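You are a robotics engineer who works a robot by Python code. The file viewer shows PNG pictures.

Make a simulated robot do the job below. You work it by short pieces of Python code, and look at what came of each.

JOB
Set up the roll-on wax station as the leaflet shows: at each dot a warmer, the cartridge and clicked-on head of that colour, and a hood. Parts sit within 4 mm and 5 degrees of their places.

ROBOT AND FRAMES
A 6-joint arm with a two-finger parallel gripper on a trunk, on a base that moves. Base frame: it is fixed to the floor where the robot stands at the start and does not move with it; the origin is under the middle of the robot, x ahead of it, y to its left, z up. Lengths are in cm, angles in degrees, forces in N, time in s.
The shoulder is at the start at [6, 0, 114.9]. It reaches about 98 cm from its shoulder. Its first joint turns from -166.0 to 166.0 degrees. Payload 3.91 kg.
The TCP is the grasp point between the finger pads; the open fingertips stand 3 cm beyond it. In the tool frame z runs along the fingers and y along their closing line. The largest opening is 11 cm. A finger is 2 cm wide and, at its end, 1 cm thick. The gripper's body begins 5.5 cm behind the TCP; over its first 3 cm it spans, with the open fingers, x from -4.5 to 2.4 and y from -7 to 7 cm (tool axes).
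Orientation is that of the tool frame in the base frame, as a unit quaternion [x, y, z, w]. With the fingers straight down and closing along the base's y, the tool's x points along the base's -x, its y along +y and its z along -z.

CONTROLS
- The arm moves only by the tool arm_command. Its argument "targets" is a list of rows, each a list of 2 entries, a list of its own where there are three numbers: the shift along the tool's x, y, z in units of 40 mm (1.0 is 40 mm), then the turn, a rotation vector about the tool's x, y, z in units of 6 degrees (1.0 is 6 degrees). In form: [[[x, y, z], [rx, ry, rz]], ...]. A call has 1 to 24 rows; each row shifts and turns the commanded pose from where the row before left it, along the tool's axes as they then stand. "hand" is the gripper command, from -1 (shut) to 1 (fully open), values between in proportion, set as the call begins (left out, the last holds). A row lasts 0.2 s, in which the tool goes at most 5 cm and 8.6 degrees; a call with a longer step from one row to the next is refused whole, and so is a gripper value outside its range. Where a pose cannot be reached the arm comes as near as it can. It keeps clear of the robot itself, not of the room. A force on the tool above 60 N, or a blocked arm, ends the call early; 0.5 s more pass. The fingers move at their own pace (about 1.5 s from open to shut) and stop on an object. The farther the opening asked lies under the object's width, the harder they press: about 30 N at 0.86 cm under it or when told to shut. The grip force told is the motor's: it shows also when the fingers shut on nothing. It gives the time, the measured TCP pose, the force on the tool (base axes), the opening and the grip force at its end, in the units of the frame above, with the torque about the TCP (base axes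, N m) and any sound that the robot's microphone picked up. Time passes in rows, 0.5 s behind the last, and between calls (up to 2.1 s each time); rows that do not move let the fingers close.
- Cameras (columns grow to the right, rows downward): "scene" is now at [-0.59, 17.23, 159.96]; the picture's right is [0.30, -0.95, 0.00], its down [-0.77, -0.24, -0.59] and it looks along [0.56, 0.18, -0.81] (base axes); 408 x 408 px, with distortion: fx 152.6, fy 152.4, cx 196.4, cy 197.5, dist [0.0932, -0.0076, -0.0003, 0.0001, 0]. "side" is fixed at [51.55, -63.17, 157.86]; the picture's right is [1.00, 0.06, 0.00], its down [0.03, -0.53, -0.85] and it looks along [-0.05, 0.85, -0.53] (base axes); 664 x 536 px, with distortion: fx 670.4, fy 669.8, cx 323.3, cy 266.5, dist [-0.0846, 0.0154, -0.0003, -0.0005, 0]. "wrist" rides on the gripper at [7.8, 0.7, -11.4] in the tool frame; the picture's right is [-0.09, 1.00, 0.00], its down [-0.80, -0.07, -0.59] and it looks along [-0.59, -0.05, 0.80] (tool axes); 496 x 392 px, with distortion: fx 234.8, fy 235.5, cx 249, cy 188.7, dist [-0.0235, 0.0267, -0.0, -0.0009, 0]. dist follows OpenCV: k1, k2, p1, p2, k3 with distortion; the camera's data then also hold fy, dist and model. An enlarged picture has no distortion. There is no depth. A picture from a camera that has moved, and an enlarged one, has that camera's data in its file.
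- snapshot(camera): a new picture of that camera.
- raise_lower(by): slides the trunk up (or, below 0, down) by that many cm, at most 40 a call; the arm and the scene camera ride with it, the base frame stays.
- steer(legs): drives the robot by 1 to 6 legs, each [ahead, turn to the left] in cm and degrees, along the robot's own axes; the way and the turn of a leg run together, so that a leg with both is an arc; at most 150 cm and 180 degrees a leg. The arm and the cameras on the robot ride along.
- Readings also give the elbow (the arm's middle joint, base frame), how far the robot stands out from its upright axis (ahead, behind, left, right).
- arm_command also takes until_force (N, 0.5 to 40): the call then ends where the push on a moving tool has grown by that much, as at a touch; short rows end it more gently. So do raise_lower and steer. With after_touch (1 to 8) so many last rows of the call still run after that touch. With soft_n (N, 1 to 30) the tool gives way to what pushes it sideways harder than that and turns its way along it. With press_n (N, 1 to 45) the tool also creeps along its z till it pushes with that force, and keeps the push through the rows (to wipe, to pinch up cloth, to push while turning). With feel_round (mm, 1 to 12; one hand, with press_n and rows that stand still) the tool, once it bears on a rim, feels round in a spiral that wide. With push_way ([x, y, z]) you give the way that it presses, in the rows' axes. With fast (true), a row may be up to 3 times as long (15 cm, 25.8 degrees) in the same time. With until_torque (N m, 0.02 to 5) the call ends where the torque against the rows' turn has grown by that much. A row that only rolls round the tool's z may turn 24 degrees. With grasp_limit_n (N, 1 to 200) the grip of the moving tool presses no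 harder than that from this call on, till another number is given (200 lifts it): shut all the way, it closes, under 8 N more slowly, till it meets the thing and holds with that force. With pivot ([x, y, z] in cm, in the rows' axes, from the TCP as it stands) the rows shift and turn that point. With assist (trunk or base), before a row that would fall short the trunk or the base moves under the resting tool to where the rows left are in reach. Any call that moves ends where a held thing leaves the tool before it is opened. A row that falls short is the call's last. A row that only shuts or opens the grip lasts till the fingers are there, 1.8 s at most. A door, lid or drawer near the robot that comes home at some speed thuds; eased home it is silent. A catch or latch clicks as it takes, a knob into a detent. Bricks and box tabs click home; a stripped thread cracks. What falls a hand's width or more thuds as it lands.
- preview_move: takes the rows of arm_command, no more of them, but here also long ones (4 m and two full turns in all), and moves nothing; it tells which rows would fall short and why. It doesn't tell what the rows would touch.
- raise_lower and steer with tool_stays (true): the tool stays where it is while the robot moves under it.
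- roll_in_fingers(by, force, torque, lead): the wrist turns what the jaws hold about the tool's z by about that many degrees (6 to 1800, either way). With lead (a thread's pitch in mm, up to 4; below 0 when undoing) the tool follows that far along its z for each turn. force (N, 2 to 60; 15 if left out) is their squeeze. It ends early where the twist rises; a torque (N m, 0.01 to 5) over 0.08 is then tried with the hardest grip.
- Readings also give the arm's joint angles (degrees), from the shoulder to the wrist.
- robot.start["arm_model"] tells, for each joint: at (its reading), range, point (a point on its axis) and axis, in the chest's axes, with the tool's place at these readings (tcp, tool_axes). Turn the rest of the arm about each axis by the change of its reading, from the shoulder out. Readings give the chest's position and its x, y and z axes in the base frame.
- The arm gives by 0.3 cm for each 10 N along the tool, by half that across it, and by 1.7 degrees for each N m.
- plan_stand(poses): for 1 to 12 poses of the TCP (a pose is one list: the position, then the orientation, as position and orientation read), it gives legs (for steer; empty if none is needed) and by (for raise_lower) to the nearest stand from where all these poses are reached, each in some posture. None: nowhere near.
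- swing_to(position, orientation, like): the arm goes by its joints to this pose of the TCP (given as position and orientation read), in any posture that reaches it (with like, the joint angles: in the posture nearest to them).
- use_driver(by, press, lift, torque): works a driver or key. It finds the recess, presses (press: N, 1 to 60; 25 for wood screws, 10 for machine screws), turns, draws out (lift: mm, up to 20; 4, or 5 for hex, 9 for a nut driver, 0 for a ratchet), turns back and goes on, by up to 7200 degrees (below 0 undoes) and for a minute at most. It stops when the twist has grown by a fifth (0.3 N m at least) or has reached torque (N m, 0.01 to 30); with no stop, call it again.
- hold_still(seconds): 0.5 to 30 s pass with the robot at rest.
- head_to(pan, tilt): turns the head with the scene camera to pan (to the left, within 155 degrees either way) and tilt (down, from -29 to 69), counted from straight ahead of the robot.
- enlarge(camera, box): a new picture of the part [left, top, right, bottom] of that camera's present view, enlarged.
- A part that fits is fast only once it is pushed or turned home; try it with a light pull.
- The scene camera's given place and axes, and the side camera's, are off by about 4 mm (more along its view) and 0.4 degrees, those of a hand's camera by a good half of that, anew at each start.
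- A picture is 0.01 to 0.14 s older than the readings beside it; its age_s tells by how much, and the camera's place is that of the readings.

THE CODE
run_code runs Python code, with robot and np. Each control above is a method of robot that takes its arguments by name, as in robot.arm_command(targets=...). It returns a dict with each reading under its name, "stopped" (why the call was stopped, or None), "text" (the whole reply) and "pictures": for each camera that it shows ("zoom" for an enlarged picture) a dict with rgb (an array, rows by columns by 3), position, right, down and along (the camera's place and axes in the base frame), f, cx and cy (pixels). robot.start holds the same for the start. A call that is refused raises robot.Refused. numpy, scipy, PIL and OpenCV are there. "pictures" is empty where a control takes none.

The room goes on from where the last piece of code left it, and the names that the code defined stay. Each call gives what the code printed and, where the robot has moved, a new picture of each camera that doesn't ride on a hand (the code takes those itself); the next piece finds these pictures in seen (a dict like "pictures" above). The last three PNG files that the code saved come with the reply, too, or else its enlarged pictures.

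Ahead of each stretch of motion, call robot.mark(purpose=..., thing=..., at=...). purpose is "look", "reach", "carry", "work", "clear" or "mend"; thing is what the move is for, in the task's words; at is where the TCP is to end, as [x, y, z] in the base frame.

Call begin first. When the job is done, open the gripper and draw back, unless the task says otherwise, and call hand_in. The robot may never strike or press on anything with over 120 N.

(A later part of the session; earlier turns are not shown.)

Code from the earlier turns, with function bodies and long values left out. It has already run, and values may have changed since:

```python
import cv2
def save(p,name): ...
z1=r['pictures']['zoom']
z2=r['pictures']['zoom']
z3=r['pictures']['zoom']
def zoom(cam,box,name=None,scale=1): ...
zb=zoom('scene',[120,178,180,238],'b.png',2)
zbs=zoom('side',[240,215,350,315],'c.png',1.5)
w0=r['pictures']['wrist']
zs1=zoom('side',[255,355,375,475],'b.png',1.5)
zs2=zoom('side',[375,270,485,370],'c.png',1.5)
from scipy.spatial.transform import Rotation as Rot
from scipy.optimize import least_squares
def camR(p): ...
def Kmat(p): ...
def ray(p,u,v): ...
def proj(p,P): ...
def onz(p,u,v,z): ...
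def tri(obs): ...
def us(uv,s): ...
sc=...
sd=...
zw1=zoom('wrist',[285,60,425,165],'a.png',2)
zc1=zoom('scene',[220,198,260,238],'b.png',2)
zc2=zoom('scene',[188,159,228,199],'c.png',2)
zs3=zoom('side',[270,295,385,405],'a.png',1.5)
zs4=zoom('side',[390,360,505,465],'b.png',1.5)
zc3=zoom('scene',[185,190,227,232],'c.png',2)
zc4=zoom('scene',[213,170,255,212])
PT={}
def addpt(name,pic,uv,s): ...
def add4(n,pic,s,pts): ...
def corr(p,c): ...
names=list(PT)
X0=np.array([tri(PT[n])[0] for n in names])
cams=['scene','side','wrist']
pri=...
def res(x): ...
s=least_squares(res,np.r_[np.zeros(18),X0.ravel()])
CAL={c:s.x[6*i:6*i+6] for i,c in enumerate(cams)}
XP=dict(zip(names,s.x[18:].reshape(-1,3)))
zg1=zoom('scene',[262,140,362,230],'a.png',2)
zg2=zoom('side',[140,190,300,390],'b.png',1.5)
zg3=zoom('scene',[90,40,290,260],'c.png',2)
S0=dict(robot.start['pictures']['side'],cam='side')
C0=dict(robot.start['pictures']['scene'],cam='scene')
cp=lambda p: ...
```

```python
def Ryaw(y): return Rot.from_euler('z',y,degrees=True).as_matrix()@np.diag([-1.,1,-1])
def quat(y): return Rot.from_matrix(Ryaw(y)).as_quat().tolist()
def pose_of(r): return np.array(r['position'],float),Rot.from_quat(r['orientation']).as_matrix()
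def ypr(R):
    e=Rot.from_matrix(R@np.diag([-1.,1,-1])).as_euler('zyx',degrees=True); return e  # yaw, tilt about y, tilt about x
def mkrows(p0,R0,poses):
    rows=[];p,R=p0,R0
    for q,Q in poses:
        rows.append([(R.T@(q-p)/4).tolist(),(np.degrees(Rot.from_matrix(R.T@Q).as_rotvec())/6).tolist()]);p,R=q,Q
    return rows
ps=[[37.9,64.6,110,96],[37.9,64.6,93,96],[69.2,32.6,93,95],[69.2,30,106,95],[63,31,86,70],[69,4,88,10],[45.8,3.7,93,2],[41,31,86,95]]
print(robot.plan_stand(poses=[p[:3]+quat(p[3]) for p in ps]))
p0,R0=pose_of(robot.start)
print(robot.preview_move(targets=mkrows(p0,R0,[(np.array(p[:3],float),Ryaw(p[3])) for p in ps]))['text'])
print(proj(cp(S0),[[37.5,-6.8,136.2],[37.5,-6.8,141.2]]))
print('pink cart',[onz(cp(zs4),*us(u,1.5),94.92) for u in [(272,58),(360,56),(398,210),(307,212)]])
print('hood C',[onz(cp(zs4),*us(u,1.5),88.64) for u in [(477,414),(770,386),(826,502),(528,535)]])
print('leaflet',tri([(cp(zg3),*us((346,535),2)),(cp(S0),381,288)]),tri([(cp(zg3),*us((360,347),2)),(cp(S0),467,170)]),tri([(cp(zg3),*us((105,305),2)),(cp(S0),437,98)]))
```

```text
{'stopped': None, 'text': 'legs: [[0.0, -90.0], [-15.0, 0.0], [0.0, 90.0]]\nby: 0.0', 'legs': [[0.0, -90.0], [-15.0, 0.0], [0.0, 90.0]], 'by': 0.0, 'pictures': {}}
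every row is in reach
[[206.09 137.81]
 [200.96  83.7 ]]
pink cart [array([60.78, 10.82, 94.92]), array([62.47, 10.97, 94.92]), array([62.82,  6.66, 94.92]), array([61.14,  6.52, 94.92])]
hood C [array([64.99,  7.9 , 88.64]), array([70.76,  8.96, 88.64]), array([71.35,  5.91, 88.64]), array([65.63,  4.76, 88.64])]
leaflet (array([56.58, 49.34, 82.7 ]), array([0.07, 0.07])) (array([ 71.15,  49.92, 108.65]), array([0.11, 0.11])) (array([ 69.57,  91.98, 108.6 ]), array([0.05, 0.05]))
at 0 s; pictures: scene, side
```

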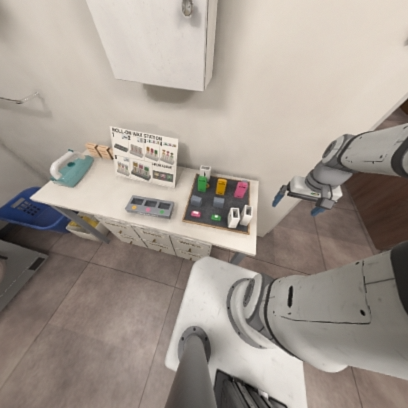

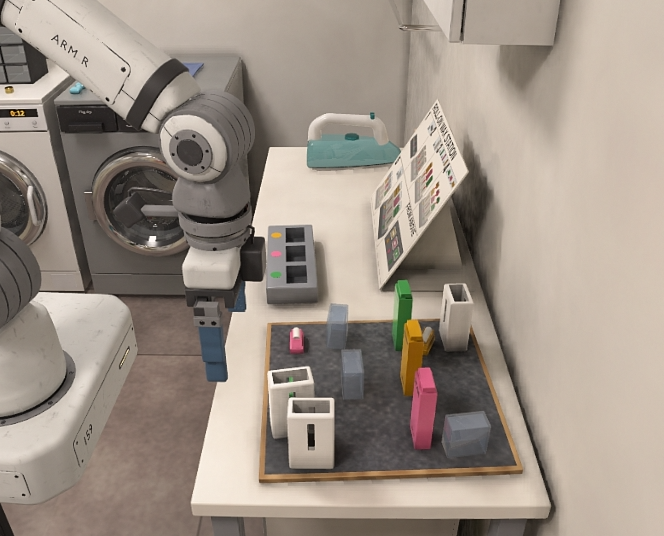

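```python
ST={'p':np.array([37.5,-6.8,115.66]),'R':Ryaw(0),'last':robot.start}
def hand_for(w): return float(np.clip(w/5.5-1,-1,1))
def dense_path(W,blend):
    W=np.array(W,float); pts=[W[0]]
    def line(a,b):
        for t in np.linspace(0,1,60)[1:]: pts.append(a+(b-a)*t)
    cur=W[0]
    for i in range(1,len(W)-1):
        b=blend[i-1] if hasattr(blend,'__len__') else blend
        l1=np.linalg.norm(W[i,:3]-W[i-1,:3]); l2=np.linalg.norm(W[i+1,:3]-W[i,:3])
        a=W[i]+(W[i-1]-W[i])*min(b/max(l1,1e-6),0.5 if i>1 else 1); c=W[i]+(W[i+1]-W[i])*min(b/max(l2,1e-6),0.5 if i<len(W)-2 else 1)
        line(cur,a)
        for t in np.linspace(0,1,60)[1:]: pts.append((1-t)**2*a+2*t*(1-t)*W[i]+t*t*c)
        cur=c
    line(cur,W[-1]); return np.array(pts)
def R6(w): return Rot.from_euler('zyx',w[3:6],degrees=True).as_matrix()@np.diag([-1.,1,-1])
def plan(wps,blend=4,vmax=4.4,acc=1.3,wmax=8.0):
    W=[np.r_[ST['p'],ypr(ST['R'])]]+[np.r_[w,np.zeros(6-len(w))] for w in wps]
    D=dense_path(W,blend); d=np.diff(D,axis=0)
    ds=np.maximum(np.linalg.norm(d[:,:3],axis=1),np.linalg.norm(d[:,3:],axis=1)*vmax/wmax)+1e-9
    s=np.r_[0,np.cumsum(ds)]; L=s[-1]; n=1
    while True:
        k=np.arange(n); v=np.minimum(np.minimum(k+.6,n-k-.4)*acc,vmax)
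        if v.sum()>=L: break
        n+=1
    ss=np.cumsum(v*L/v.sum())
    return np.stack([np.interp(ss,s,D[:,j]) for j in range(6)],1)
def brief(r):
    p,R=pose_of(r)
    print('t',r['clock'],'pos',p,'ypr',ypr(R),'F',r['ft_force'],'T',r['ft_torque'],'open',r['opening'],'grip',r['finger_force'],'stop',r['stopped'],'| cmd',ST['p'],ypr(ST['R']))
    std={'stopped','text','clock','position','orientation','ft_force','ft_torque','opening','finger_force','joint angles','elbow','trunk travel left (down, up)','robot x, y, heading','stands out','chest position','chest axes','head pan, tilt','pictures'}
    ex={k:v for k,v in r.items() if k not in std}
    if ex: print('   ',ex)
def go(wps,width=None,blend=4,vmax=4.4,acc=1.3,still=0,**kw):
    T=plan(wps,blend,vmax,acc); poses=[(t[:3],R6(t)) for t in T]
    rows=mkrows(ST['p'],ST['R'],poses)+[[[0,0,0],[0,0,0]]]*still
    if width is not None: kw['hand']=hand_for(width)
    for i in range(0,len(rows),24):
        r=robot.arm_command(targets=rows[i:i+24],**kw); ST['last']=r
        if r['stopped']:
            ST['p'],ST['R']=pose_of(r); brief(r); return r
    ST['p'],ST['R']=poses[-1]; brief(r); return r
def grip(width,n=1,**kw):
    r=robot.arm_command(targets=[[[0,0,0],[0,0,0]]]*n,hand=hand_for(width),**kw); ST['last']=r; brief(r); return r
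def zoom(cam,box,name=None,scale=1):
    r=robot.enlarge(camera=cam,box=[int(b) for b in box]); z=r['pictures']['zoom']; z['cam']=cam; z['tcp']=pose_of(ST['last']); z['cmd']=(ST['p'].copy(),ST['R'].copy())
    if name: save(cv2.resize(z['rgb'],None,fx=scale,fy=scale,interpolation=cv2.INTER_CUBIC),name)
    return z
def snap(cam,name=None,scale=2):
    z=robot.snapshot(camera=cam)['pictures'][cam]; z['cam']=cam; z['tcp']=pose_of(ST['last']); z['cmd']=(ST['p'].copy(),ST['R'].copy())
    if name: save(cv2.resize(z['rgb'],None,fx=scale,fy=scale,interpolation=cv2.INTER_CUBIC),name)
    return z
# reference pictures from the start pose, for the hand camera's calibration
zw2=zoom('wrist',[400,145,496,245]); zw3=zoom('wrist',[120,130,220,230]); zw4=zoom('wrist',[310,125,420,225]); zw5=zoom('wrist',[400,50,496,140])
for z in (w0,zw1): z['tcp']=pose_of(robot.start); z['cmd']=(ST['p'].copy(),ST['R'].copy())
robot.mark(purpose='reach',thing='warmer',at=[45.8,3.7,93.6])
r=go([[44.5,2.0,108,2.5],[45.77,3.66,99,2.5]],width=5.4,blend=6)
print(r['text'])
w1=snap('wrist','a.png')
for w in (w0,w1):
    p,R=w['tcp']; print(R.T@(w['position']-p), np.degrees(Rot.from_matrix(R.T@camR(w)).as_rotvec()))
```

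```text
t 2.3 pos [45.75  3.8  98.88] ypr [2.75 0.12 0.11] F [0.5, -0.2, -0.3] T [-0.01, 0.0, 0.03] open 5.42 grip 0.1 stop None | cmd [45.77  3.66 99.  ] [ 2.5  0.  -0. ]
    {"joints allow a turn about the tool's z of": [170.0, -170.0]}
clock: 2.3
position: [45.75, 3.8, 98.88]
orientation: [-0.024, 1.0, 0.001, -0.001]
ft_force: [0.5, -0.2, -0.3]
ft_torque: [-0.01, 0.0, 0.03]
opening: 5.42
finger_force: 0.1
joint angles: [-5.4, 23.0, 0.0, 128.6, 0.3, 28.5, 2.6]
elbow: [24.75, 1.78, 150.36]
joints allow a turn about the tool's z of: [170.0, -170.0]
trunk travel left (down, up): [-57.4, 3.6]
robot x, y, heading: [-0.2, -0.04, -0.1]
stands out: [50.9, 26.0, 26.4, 26.3]
chest position: [0.1, -0.02, 114.93]
chest axes: [[1.0, 0.0, -0.0003], [0.0, 1.0, 0.0], [0.0003, 0.0, 1.0]]
head pan, tilt: [17.5, 53.8]
[  7.72   0.59 -11.52] [-27.66 -30.13  91.46]
[  7.64   0.69 -11.48] [-27.6  -30.09  91.64]
at 2 s; pictures: scene, side, a.png
```

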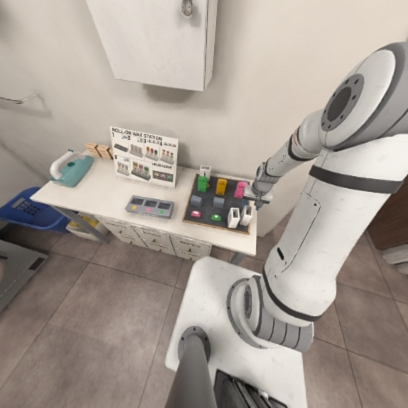

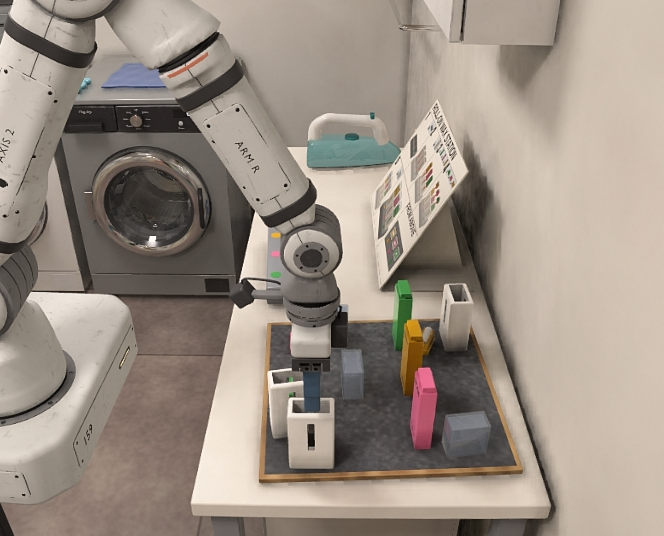

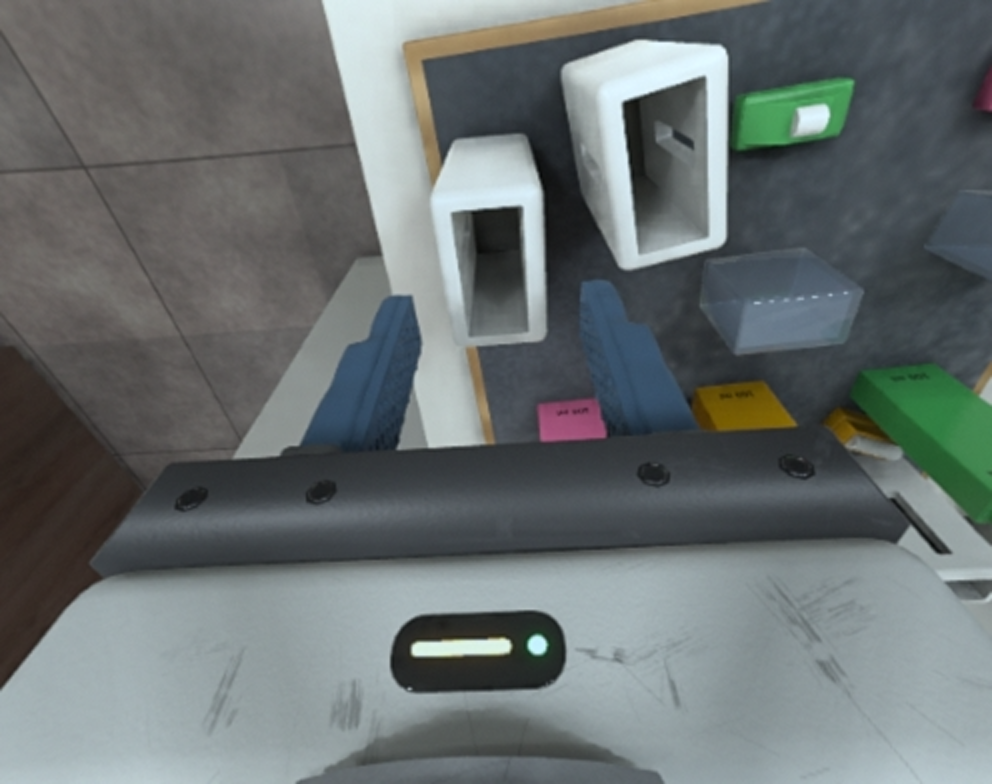

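```python
from scipy.ndimage import map_coordinates, gaussian_filter
def edge_pts(img,a,b,w=6,n=25,t0=.15,t1=.85,sig=1.0,pol=0):
    a=np.array(a,float);b=np.array(b,float);d=(b-a)/np.linalg.norm(b-a);nn=np.array([-d[1],d[0]])
    f=gaussian_filter(img.astype(float),(sig,sig,0)); o=np.arange(-w,w+.01,.25); out=[]
    for t in np.linspace(t0,t1,n):
        c=a+(b-a)*t; P=c+o[:,None]*nn
        if P.min()<0 or P[:,0].max()>img.shape[1]-1 or P[:,1].max()>img.shape[0]-1: continue
        v=np.stack([map_coordinates(f[...,k],[P[:,1],P[:,0]],order=1) for k in range(3)],1)
        gv=gaussian_filter(np.gradient(v,axis=0),(2,0))
        g=np.linalg.norm(gv,axis=1) if pol==0 else pol*gv.sum(1)
        i=np.argmax(g); out.append(P[i])
    return np.array(out)
def fitline(P):
    best=None
    for i in range(len(P)):
        for j in range(i+3,len(P)):
            d=P[j]-P[i]; n=np.array([-d[1],d[0]])/np.linalg.norm(d); e=np.abs((P-P[i])@n); sc_=np.minimum(e,.8).sum()
            if best is None or sc_<best[0]: best=(sc_,e<.8)
    Q=P[best[1]]; c=Q.mean(0); n=np.linalg.svd(Q-c)[2][1]; return np.r_[n,-n@c]
def refine_quad(pic,q,w=5,t0=.15,t1=.85):
    q=np.array(q,float)
    for ww in (w,2.5):
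        L=[fitline(edge_pts(pic['rgb'],q[i],q[(i+1)%4],ww,t0=t0,t1=t1)) for i in range(4)]
        q=np.array([(lambda c:c[:2]/c[2])(np.cross(L[i-1],L[i])) for i in range(4)])
    return q
def rect(c,yaw,sx,sy):
    R=Rot.from_euler('z',yaw,degrees=True).as_matrix()
    return np.array(c)+np.array([[-sx,sy,0],[sx,sy,0],[sx,-sy,0],[-sx,-sy,0]])/2@R.T
def draw(pic,polys,name,scale=2,cols=[(255,0,0),(0,255,255),(255,255,0),(0,0,255),(255,0,255)]):
    im=cv2.resize(pic['rgb'],None,fx=scale,fy=scale,interpolation=cv2.INTER_CUBIC).copy()
    for i,q in enumerate(polys):
        q=np.array(q)
        if q.shape[1]==3: q=proj(cp(pic),q)
        cv2.polylines(im,[np.round(((q+.5)*scale-.5)*16).astype(np.int32)],True,cols[i%len(cols)],1,cv2.LINE_AA,4)
    save(im,name)
w1a=zoom('wrist',[175,60,325,180]); w1b=zoom('wrist',[270,10,435,140]); w1c=zoom('wrist',[185,10,285,90])
qa=refine_quad(w1a,proj(cp(w1a),[XP[f'WA_{i}'] for i in range(4)]),9)
qb=refine_quad(w1b,proj(cp(w1b),[XP[f'WB_{i}'] for i in range(4)]),9)
p,R=w1a['tcp']; o=5.42/2
fing=lambda p,R,o:[p+np.array([[1,s*o,3],[1,s*(o+1),3],[1,s*(o+1),1],[1,s*o,1],[-1,s*o,1],[-1,s*o,3]])@R.T for s in (1,-1)]
draw(w1a,[qa,[XP[f'WA_{i}'] for i in range(4)]]+fing(p,R,o),'a.png')
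draw(w1b,[qb,[XP[f'WB_{i}'] for i in range(4)]],'b.png')
s1=zoom('side',[255,335,365,445]); draw(s1,fing(p,R,o),'c.png',1.5)
```

```text
at 2 s; pictures: a.png, b.png, c.png
```

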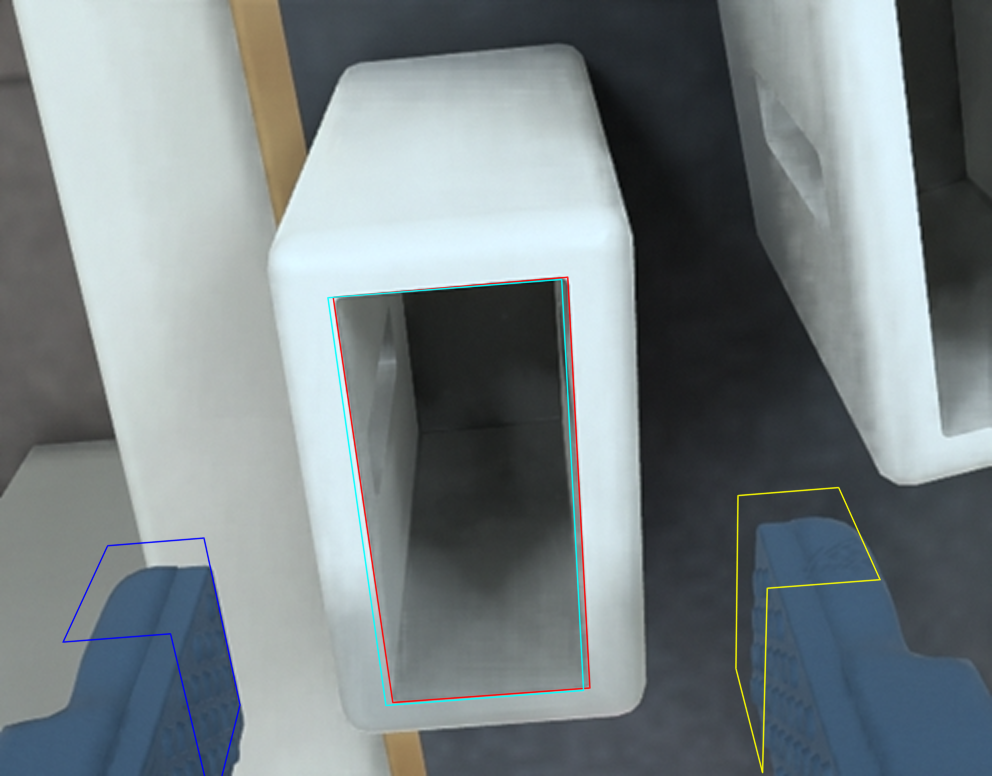

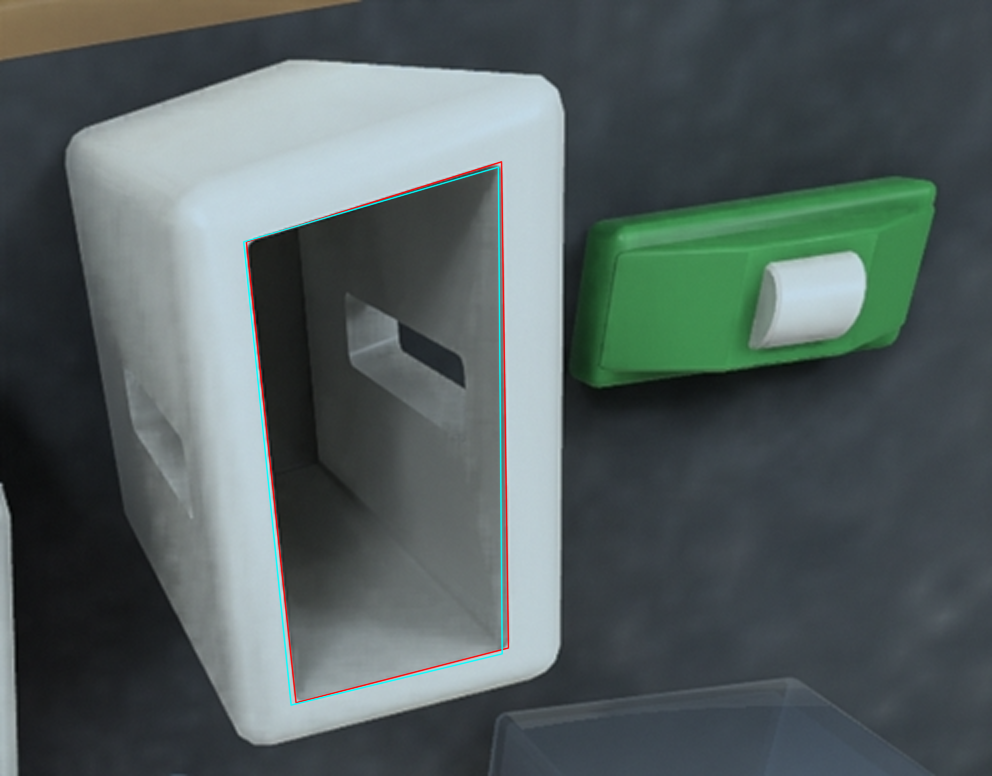

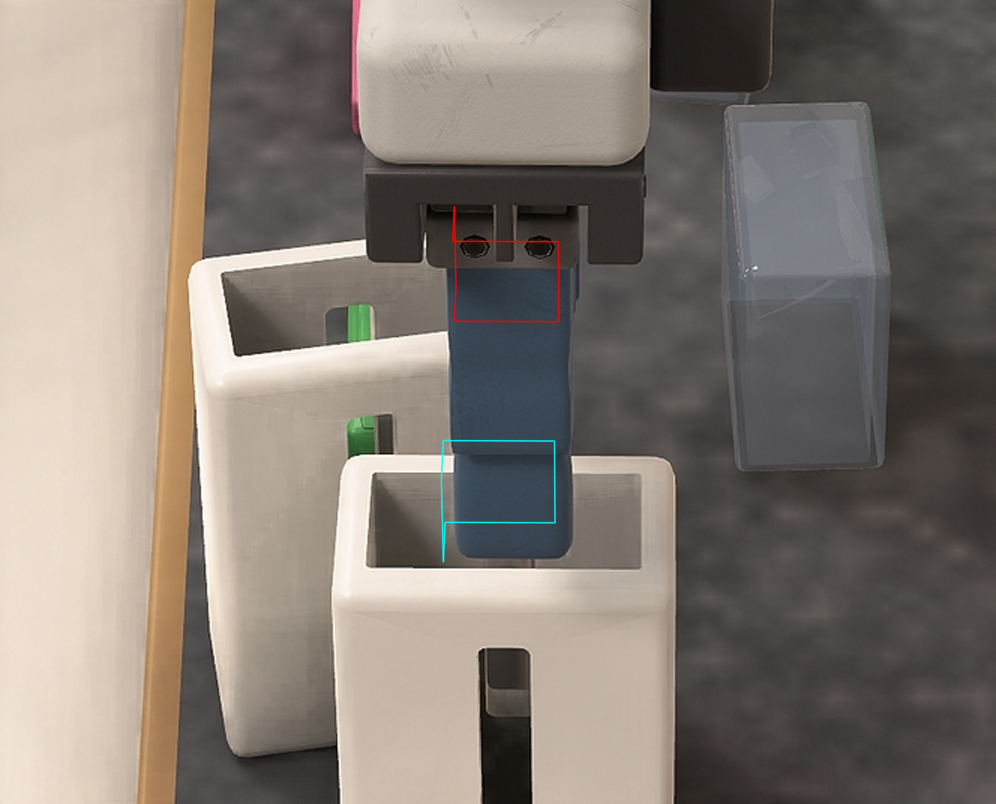

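```python
CAM_T=np.array([7.8,0.67,-11.42]); CAM_R=Ryaw(0).T@camR(w0)
def toolpose(w):
    R=camR(w)@CAM_R.T; return np.array(w['position'])-R@CAM_T,R
print(toolpose(w0)[0],toolpose(w1)[0],ypr(toolpose(w1)[1]))
# refine the earlier hand-picked quads
def requad(g):
    pics=[o[0] for o in PT[g+'_0']]
    for k,pic in enumerate(pics):
        q=np.array([PT[f'{g}_{i}'][k][1:] for i in range(4)]); q2=refine_quad(pic,q,2.5)
        if np.abs(q2-q).max()<2:
            for i in range(4): PT[f'{g}_{i}'][k]=(pic,*q2[i])
        else: print('kept',g,pic['cam'],np.abs(q2-q).max())
for g in ['S0','S1','S2','WA','WB','WC']: requad(g)
add4('WA',w1a,1,qa); add4('WB',w1b,1,qb)
addpt('T1',w1,(422,60),2)
TF=[] # (pic, toolpose, fn(g)->tool point, uv, sigma)
def tf(pic,w,fn,uv,s,sig): TF.append((pic,toolpose(w),fn,np.array(us(uv,s)),sig))
G0=np.array([1.03,3.0,2.25,-6.5,2.5,4.5,.55,2.0,-3.5,0]); GS=np.array([.05,.05,.2,2,2,2,.3,1,2,.05])
for sx,sy,uv in [(1,-1,(210,565)),(-1,-1,(245,722)),(1,1,(756,523)),(-1,1,(751,683))]:
    tf(w1a,w1,lambda g,sx=sx,sy=sy:[sx*g[0],sy*(2.71+g[9]),g[1]],uv,2,1.5)
for k,sy,uv in [(5,-1,(191,499)),(4,-1,(321,491.5)),(4,1,(653.5,474)),(5,1,(797,466))]:
    tf(w1,w1,lambda g,k=k,sy=sy:[g[2],sy*g[k],g[3]],uv,2,.5)
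for k,uv in [(5,(262,496)),(4,(329,511))]: tf(zg1,w0,lambda g,k=k:[g[2],g[k],g[3]],uv,2,.8)
for sx,uv in [(1,(474,246)),(-1,(539,246))]: tf(s1,w1,lambda g,sx=sx:[sx*g[6],-2.71-g[7],g[8]],uv,1.5,1)
for sx,uv in [(1,(427,532)),(-1,(475,533))]: tf(zg2,w0,lambda g,sx=sx:[sx*g[6],-5.5-g[7],g[8]],uv,1.5,1)
def BA(show=True):
    global CAL,XP,GG
    names=list(PT); X0=np.array([XP[n] if n in XP else tri(PT[n])[0] for n in names]); ng=len(G0)
    def res(x,dbg=False):
        C={c:x[6*i:6*i+6] for i,c in enumerate(cams)}; g=x[18:18+ng]; X=x[18+ng:].reshape(-1,3); out=[C[c]/pri[c] for c in cams]+[(g-G0)/GS]
        cache={}
        def cc(p):
            if id(p) not in cache: cache[id(p)]=corr(p,C[p['cam']])
            return cache[id(p)]
        for n,P in zip(names,X):
            for p,u,v in PT[n]:
                e=proj(cc(p),P)[0]-[u,v]; out.append(e/(0.7 if n[0] in 'SW' else 1.5))
                if dbg and np.abs(e).max()>1.3: print(n,p['cam'],e)
        for pic,(p,R),fn,uv,sig in TF:
            e=proj(cc(pic),p+R@np.array(fn(g)))[0]-uv; out.append(e/sig)
            if dbg and np.abs(e).max()>1.3: print('tool',pic['cam'],fn(g),e)
        for k in 'SWCH':
            zz=np.array([P[2] for n,P in zip(names,X) if n[0]==k]); out.append((zz-zz.mean())/0.02)
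        return np.concatenate(out)
    s=least_squares(res,np.r_[np.concatenate([CAL[c] for c in cams]),G0,X0.ravel()],max_nfev=8)
    res(s.x,True)
    CAL={c:s.x[6*i:6*i+6] for i,c in enumerate(cams)}; GG=s.x[18:18+ng]; print(CAL,GG,s.cost)
    XP=dict(zip(names,s.x[18+ng:].reshape(-1,3)))
    for g in sorted({n[:-2] for n in names if n.endswith('_3')}):
        P=np.array([XP[f'{g}_{i}'] for i in range(4)]); print(g,*rectinfo(P))
    print(XP['T0'],XP['T1'])
def rectinfo(P):
    P=np.array(P); ex=(P[1]-P[0]+P[2]-P[3])/2; ey=(P[0]-P[3]+P[1]-P[2])/2
    return P.mean(0),'size',round(np.linalg.norm(ex),2),round(np.linalg.norm(ey),2),'yaw',round(np.degrees(np.arctan2(ex[1],ex[0])),1),round(np.degrees(np.arctan2(-ey[0],ey[1])),1)
import time; t=time.time(); BA(); print(time.time()-t)
```

```text
[ 37.53  -6.84 115.69] [45.89  3.83 98.93] [2.7  0.19 0.15]
kept S0 scene 2.6241036200166263
CG_0 scene [-0.39  2.2 ]
CG_3 scene [-0.49  2.18]
HA_1 side [-0.27  1.3 ]
HA_2 scene [-0.22 -2.37]
HB_0 scene [ 0.42 -1.87]
{'scene': array([ 0.42,  0.02, -0.27, -0.29,  0.1 , -0.06]), 'side': array([-0.23, -0.14, -0.75,  0.01,  0.  ,  0.06]), 'wrist': array([ 0.01, -0.1 ,  0.24,  0.03,  0.13, -0.32])} [ 0.96  3.    2.26 -6.39  2.54  4.64  0.56  1.65 -4.88  0.07] 27.990076035611974
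CG [59.56 31.83 94.89] size 1.69 4.29 yaw 4.7 5.3
CY [60.64 20.33 94.89] size 1.69 4.32 yaw 5.3 5.2
HA [48.25 32.21 88.58] size 3.28 5.84 yaw -3.7 -3.3
HB [51.14 19.43 88.58] size 3.28 5.84 yaw 5.8 5.3
S0 [37.55 64.63 86.02] size 4.14 6.59 yaw 7.5 6.6
S1 [38.45 56.68 86.02] size 4.16 6.58 yaw 6.6 6.5
S2 [39.36 48.68 86.02] size 4.16 6.58 yaw 6.6 6.5
WA [45.67  3.66 93.4 ] size 5.17 2.55 yaw 2.8 2.7
WB [42.21  9.75 93.4 ] size 5.18 2.56 yaw 13.6 13.4
WC [69.08 32.78 93.4 ] size 2.56 5.16 yaw 5.2 5.4
[35.78 35.75 82.89] [39.07  0.43 82.82]
1.563666820526123
at 2 s; pictures: none, as the robot has not moved
```

```python
def sync(name=None):
    w=snap('wrist',name); p,R=toolpose(w); print('actual',p,ypr(R),'diff',p-ST['p'],ypr(R)-ypr(ST['R'])); ST['p'],ST['R']=p,R; return w
sync()
r=go([[45.67,3.66,97.2,2.75],[45.67,3.66,93.8,2.75]],width=5.0,blend=1,vmax=2,acc=.8)
w2=sync()
r=grip(0)
w3=sync('a.png')
w3a=zoom('wrist',[180,70,320,235],'b.png',2)
```

```text
actual [45.89  3.83 98.93] [2.7  0.19 0.15] diff [ 0.12  0.17 -0.07] [0.2  0.19 0.15]
t 3.7 pos [45.47  3.65 93.85] ypr [ 2.63 -0.13 -0.46] F [1.0, 0.1, -0.9] T [0.0, 0.03, 0.0] open 5.03 grip 0.1 stop None | cmd [45.67  3.66 93.8 ] [ 2.75  0.   -0.  ]
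    {"joints allow a turn about the tool's z of": [170.0, -170.0]}
actual [45.59  3.77 93.8 ] [ 2.77  0.06 -0.38] diff [-0.08  0.11  0.  ] [ 0.02  0.06 -0.38]
t 4.6 pos [45.5   3.64 93.81] ypr [ 2.63 -0.12 -0.34] F [0.1, 0.4, 1.7] T [-0.01, 0.06, -0.01] open 3.96 grip 29.3 stop None | cmd [45.59  3.77 93.8 ] [ 2.77  0.06 -0.38]
    {'mean force': [0.24, -0.27, 0.25], "joints allow a turn about the tool's z of": [170.0, -170.0]}
actual [45.66  3.61 93.67] [ 2.73 -0.12 -0.35] diff [ 0.06 -0.16 -0.14] [-0.04 -0.17  0.03]
at 5 s; pictures: scene, side, a.png, b.png
```

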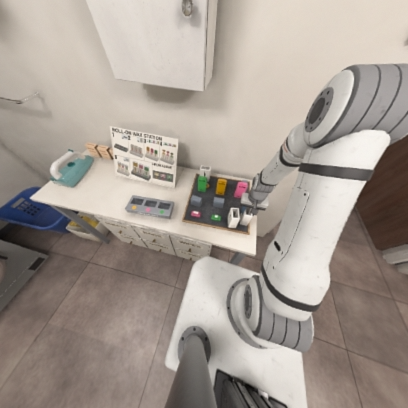

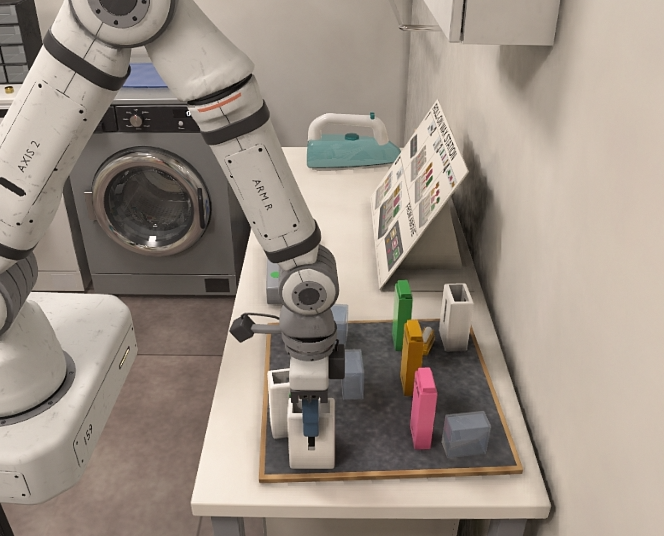

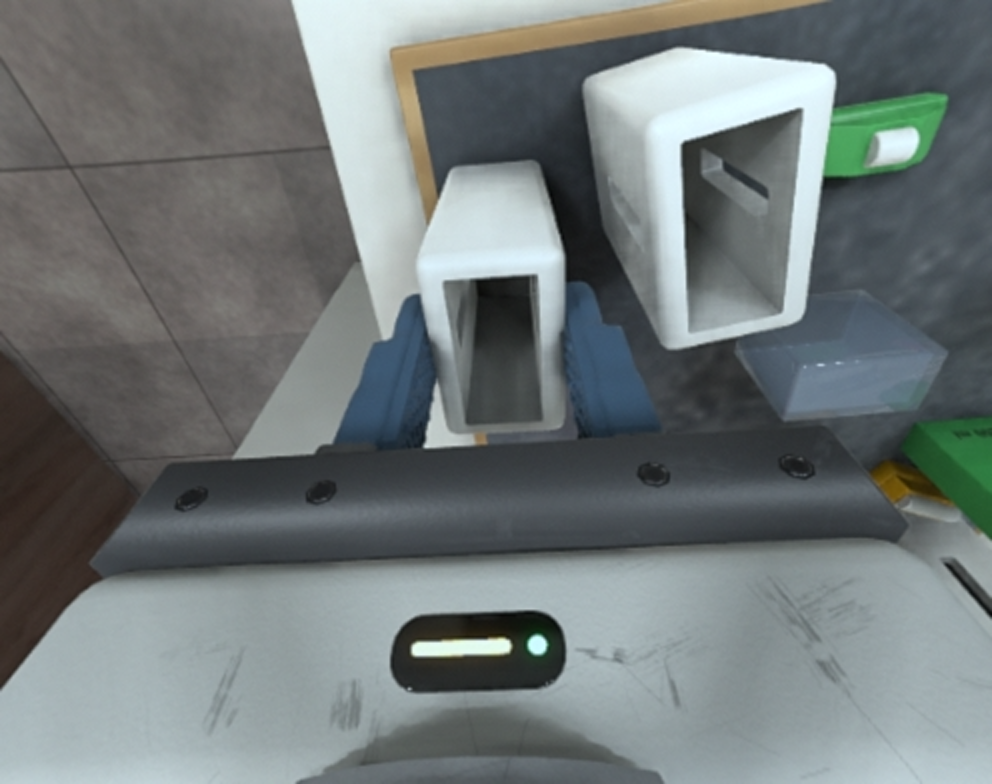

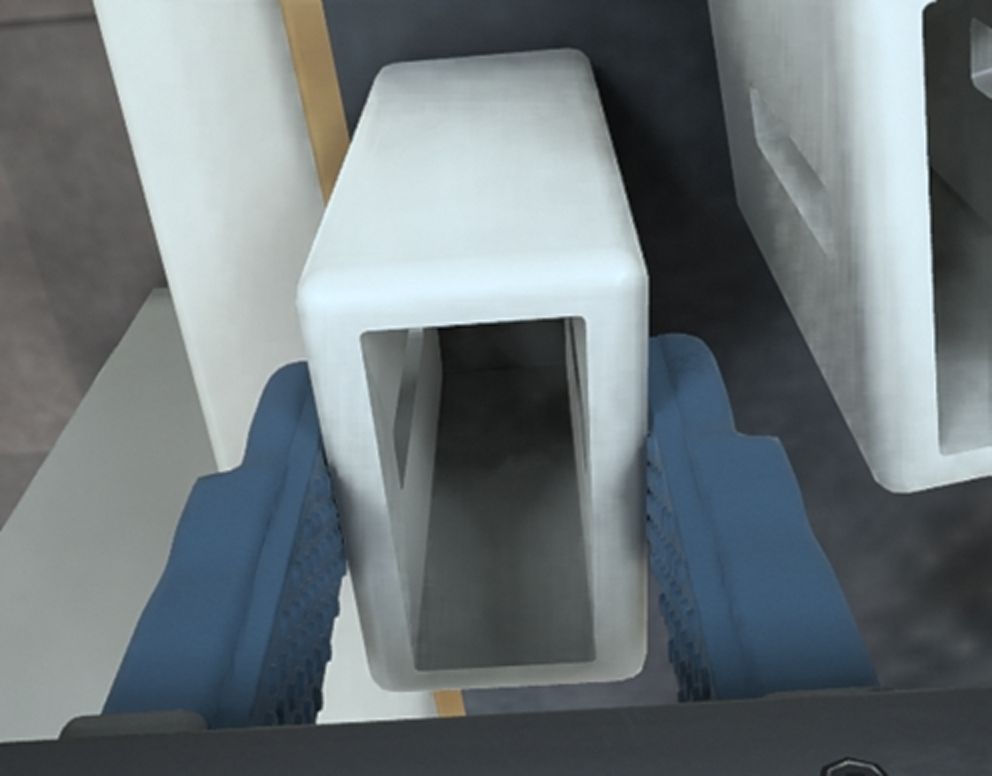

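```python
WBq=np.array([XP[f'WB_{i}'] for i in range(4)])
for w in (w1,w2,w3):
    q=refine_quad(w,proj(cp(w),WBq),3); print(w['position'],q.ravel(),(q-proj(cp(w),WBq)).mean(0))
print(w3a['position'],w1a['position'],w1b['position'])
AM=robot.start['arm_model']
def fk(r):
    p=np.array(AM['tcp'],float); R=np.array(AM['tool_axes'],float).T
    for j in range(6,-1,-1):
        ax=np.array(AM['axis'][j],float)
        if not ax.any(): continue
        Q=Rot.from_rotvec(ax/np.linalg.norm(ax)*np.radians(r['joint angles'][j]-AM['at'][j])).as_matrix(); c=np.array(AM['point'][j])
        p=c+Q@(p-c); R=Q@R
    C=np.array(r['chest axes']).T; return np.array(r['chest position'])+C@p,C@R
p,R=fk(ST['last']); print(p,ypr(R)); print(ST['last']['text'])
```

```text
[ 38.11   4.1  110.38] [352.98  36.96 353.85 118.11 318.93 127.25 310.43  50.39] [-0.23 -0.38]
[ 37.78   4.14 105.23] [399.84  52.85 390.21 156.11 343.14 166.5  338.82  70.69] [ 2.44 -1.03]
[ 37.81   3.98 105.07] [401.29  52.94 390.92 156.26 343.8  166.65 339.81  70.96] [-1.42 -0.19]
[ 37.81   3.98 105.07] [ 38.11   4.1  110.38] [ 38.11   4.1  110.38]
[45.71  3.6  93.91] [ 2.63 -0.22 -0.33]
clock: 4.6
position: [45.5, 3.64, 93.81]
orientation: [-0.023, 1.0, -0.003, 0.001]
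ft_force: [0.1, 0.4, 1.7]
mean force: [0.24, -0.27, 0.25]
ft_torque: [-0.01, 0.06, -0.01]
opening: 3.96
finger_force: 29.3
joint angles: [-5.4, 29.9, 0.0, 129.6, -1.0, 20.3, 3.7]
elbow: [28.96, 2.0, 147.4]
joints allow a turn about the tool's z of: [170.0, -170.0]
trunk travel left (down, up): [-57.4, 3.6]
robot x, y, heading: [-0.2, -0.04, -0.1]
stands out: [50.4, 26.0, 26.5, 26.3]
chest position: [0.1, -0.01, 114.94]
chest axes: [[1.0, 0.0, -0.0002], [0.0, 1.0, -0.0001], [0.0002, 0.0001, 1.0]]
head pan, tilt: [17.5, 53.8]
at 5 s; pictures: none, as the robot has not moved
```

```python
LOG=[]
def setcam(z):
    if z['cam']=='wrist':
        z.setdefault('raw',(np.array(z['position']),camR(z)))
        z['position']=ST['p']+ST['R']@CAM_T; z['right'],z['down'],z['along']=(ST['R']@CAM_R).T
    z['st']=(ST['p'].copy(),ST['R'].copy()); return z
def zoom(cam,box,name=None,scale=2):
    z=robot.enlarge(camera=cam,box=[int(b) for b in box])['pictures']['zoom']; z['cam']=cam; setcam(z)
    if name: save(cv2.resize(z['rgb'],None,fx=scale,fy=scale,interpolation=cv2.INTER_CUBIC),name)
    return z
def sync(name=None,gain=.6):
    w=snap('wrist',name); E=[pose_of(ST['last']),toolpose(w),fk(ST['last'])]
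    p=np.mean([e[0] for e in E],0); R=Rot.from_matrix(np.array([e[1] for e in E])).mean().as_matrix()
    LOG.append((ST['p'].copy(),ST['R'].copy(),E))
    print('meas-cmd',p-ST['p'],ypr(R)-ypr(ST['R']),'each',*[e[0]-p for e in E])
    ST['p']=ST['p']+gain*(p-ST['p']); ST['R']=Rot.from_rotvec(min(1,gain+.2)*Rot.from_matrix(R@ST['R'].T).as_rotvec()).as_matrix()@ST['R']
    print('est',ST['p'],ypr(ST['R'])); return setcam(w)
def totool(P,st=None):
    p,R=st or (ST['p'],ST['R']); return (np.array(P)-p)@R
def toworld(P,st=None):
    p,R=st or (ST['p'],ST['R']); return np.array(P)@R.T+p
ST['p']=np.array([45.61,3.64,93.81]); ST['R']=R6([0,0,0,2.67,-.13,-.35])
setcam(w3a); setcam(w3)
q=refine_quad(w3a,proj(cp(w3a),[XP[f'WA_{i}'] for i in range(4)]),7); P=[onz(cp(w3a),*u,93.4) for u in q]; print(*rectinfo(P)); print(totool(np.mean(P,0)))
print('bottom edge',onz(cp(w3a),*us((400,62),2),83.0),onz(cp(w3a),*us((565,48),2),83.0))
robot.mark(purpose='carry',thing='warmer',at=[37.55,64.65,94])
r=go([[45.7,3.5,110,2.7],[39.5,42,108,84],[37.55,64.65,104,96.5],[37.55,64.65,98.2,96.5]],blend=[5,10,4])
print(r['joint angles'])
w4=sync('a.png')
w4a=zoom('wrist',[195,55,305,135],'b.png',2)
s4=zoom('side',[245,175,345,265],'c.png',1.5)
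```

```text
[45.69  3.63 93.4 ] size 5.21 2.55 yaw 2.3 2.4
[-0.08 -0.01  0.41]
bottom edge [42.56  2.   83.  ] [42.43  5.06 83.  ]
t 6.3 pos [ 45.14   6.82 109.17] ypr [9.98 0.12 0.1 ] F [0.7, -0.5, -0.1] T [-0.02, 0.01, -0.01] open 0.0 grip 18.9 stop stopped in row 6: the held thing left the tool; the commanded pose is now the measured one | cmd [ 45.14   6.82 109.17] [9.98 0.12 0.1 ]
    {"joints allow a turn about the tool's z of": [170.0, -170.0], 'heard': 'thud', 'stopped in row 6': 'the held thing left the tool; the commanded pose is now the measured one'}
[-9.8, 10.6, 0.0, 124.9, 0.2, 44.5, -0.3]
meas-cmd [ 0.   -0.03  0.08] [ 0.01 -0.03  0.05] each [-0.    0.03 -0.08] [-0.03  0.02 -0.01] [ 0.03 -0.04  0.09]
est [ 45.14   6.8  109.22] [9.99 0.1  0.15]
at 6 s; pictures: scene, side, a.png, b.png, c.png
```

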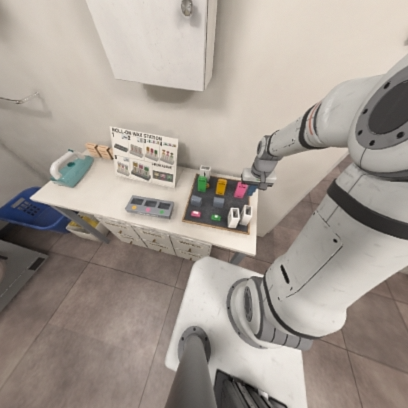

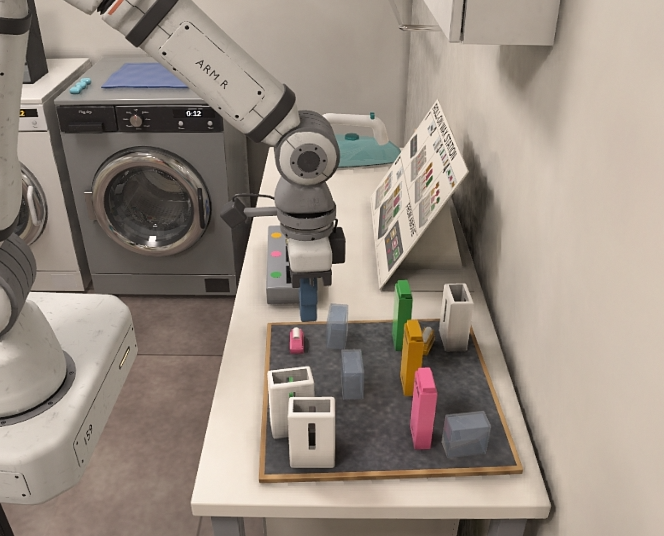

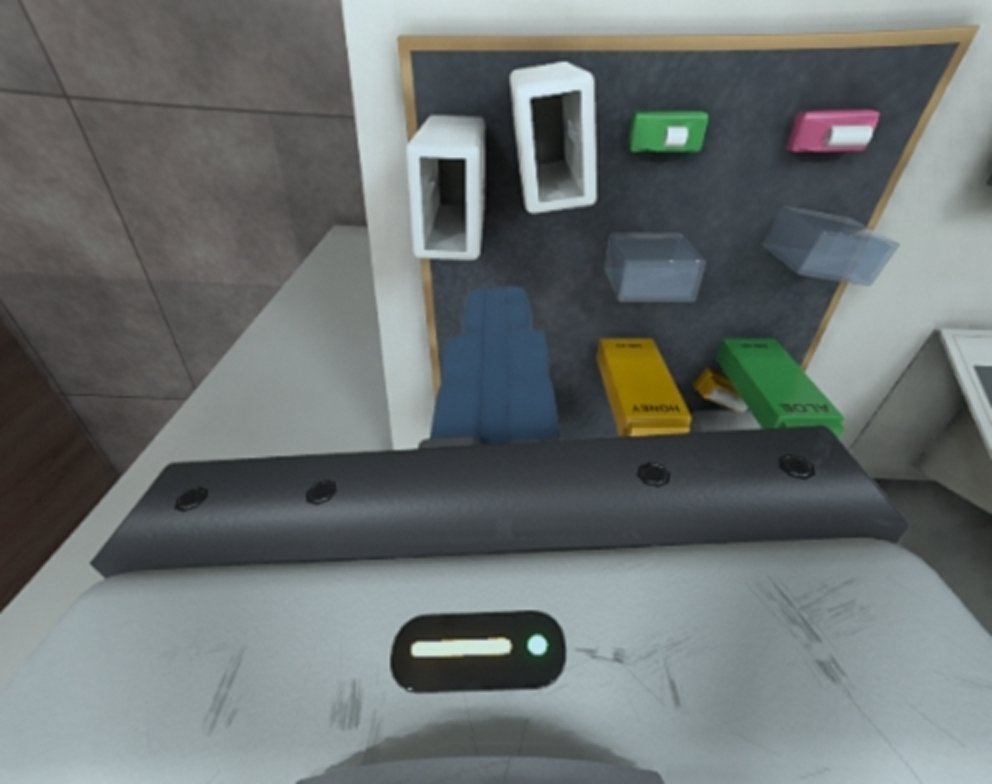

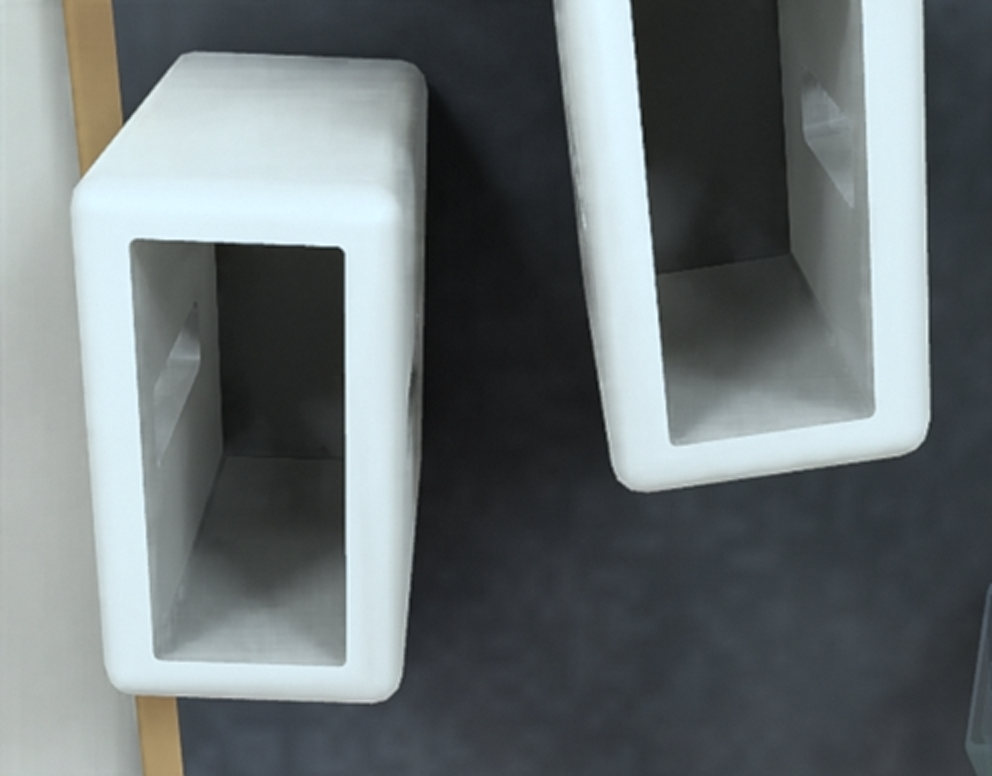

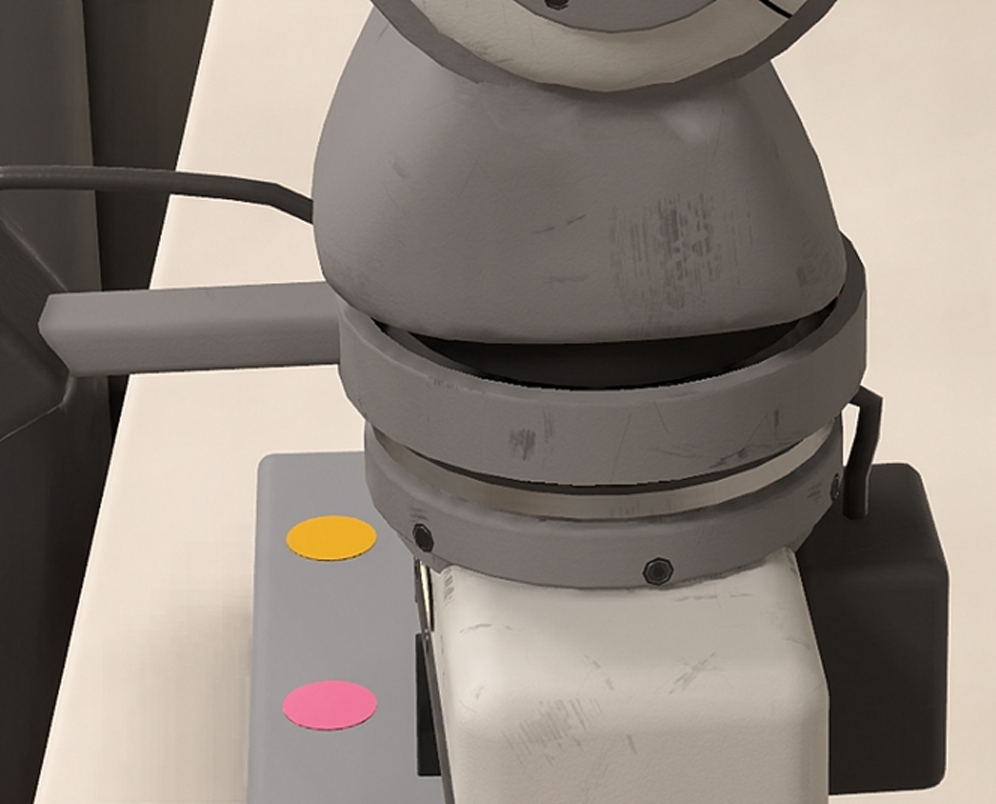

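```python
print(ST['last']['text'])
q=refine_quad(w4a,[us(u,2) for u in [(345,247),(345,665),(154,659),(130,238)]],3); P=[onz(cp(w4a),*u,93.4) for u in q]; print(*rectinfo(P)); qa4=q
w4b=zoom('wrist',[225,25,335,115]); q=refine_quad(w4b,proj(cp(w4b),WBq),7); P=[onz(cp(w4b),*u,93.4) for u in q]; print(*rectinfo(P)); qb4=q
s4=zoom('side',[255,355,375,475],'a.png',1.5)
w4c=zoom('wrist',[305,35,450,150],'b.png',2)
w4d=zoom('wrist',[330,150,420,222],'c.png',2)
w4e=zoom('wrist',[400,5,496,85])
```

```text
clock: 6.3
position: [45.14, 6.82, 109.17]
orientation: [-0.087, 0.996, 0.001, -0.001]
ft_force: [0.7, -0.5, -0.1]
ft_torque: [-0.02, 0.01, -0.01]
opening: 0.0
finger_force: 18.9
joint angles: [-9.8, 10.6, 0.0, 124.9, 0.2, 44.5, -0.3]
elbow: [17.04, 1.79, 153.58]
joints allow a turn about the tool's z of: [170.0, -170.0]
trunk travel left (down, up): [-57.4, 3.6]
robot x, y, heading: [-0.2, -0.04, -0.1]
stands out: [50.3, 26.0, 26.4, 26.3]
chest position: [0.06, -0.05, 114.93]
chest axes: [[1.0, 0.0, 0.0001], [0.0, 1.0, 0.0003], [-0.0001, -0.0003, 1.0]]
head pan, tilt: [17.5, 53.8]
heard: thud
stopped in row 6: the held thing left the tool; the commanded pose is now the measured one
[45.62  3.83 93.4 ] size 5.16 2.55 yaw 3.2 3.1
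[42.11  9.78 93.4 ] size 5.17 2.55 yaw 13.3 13.3
at 6 s; pictures: a.png, b.png, c.png
```

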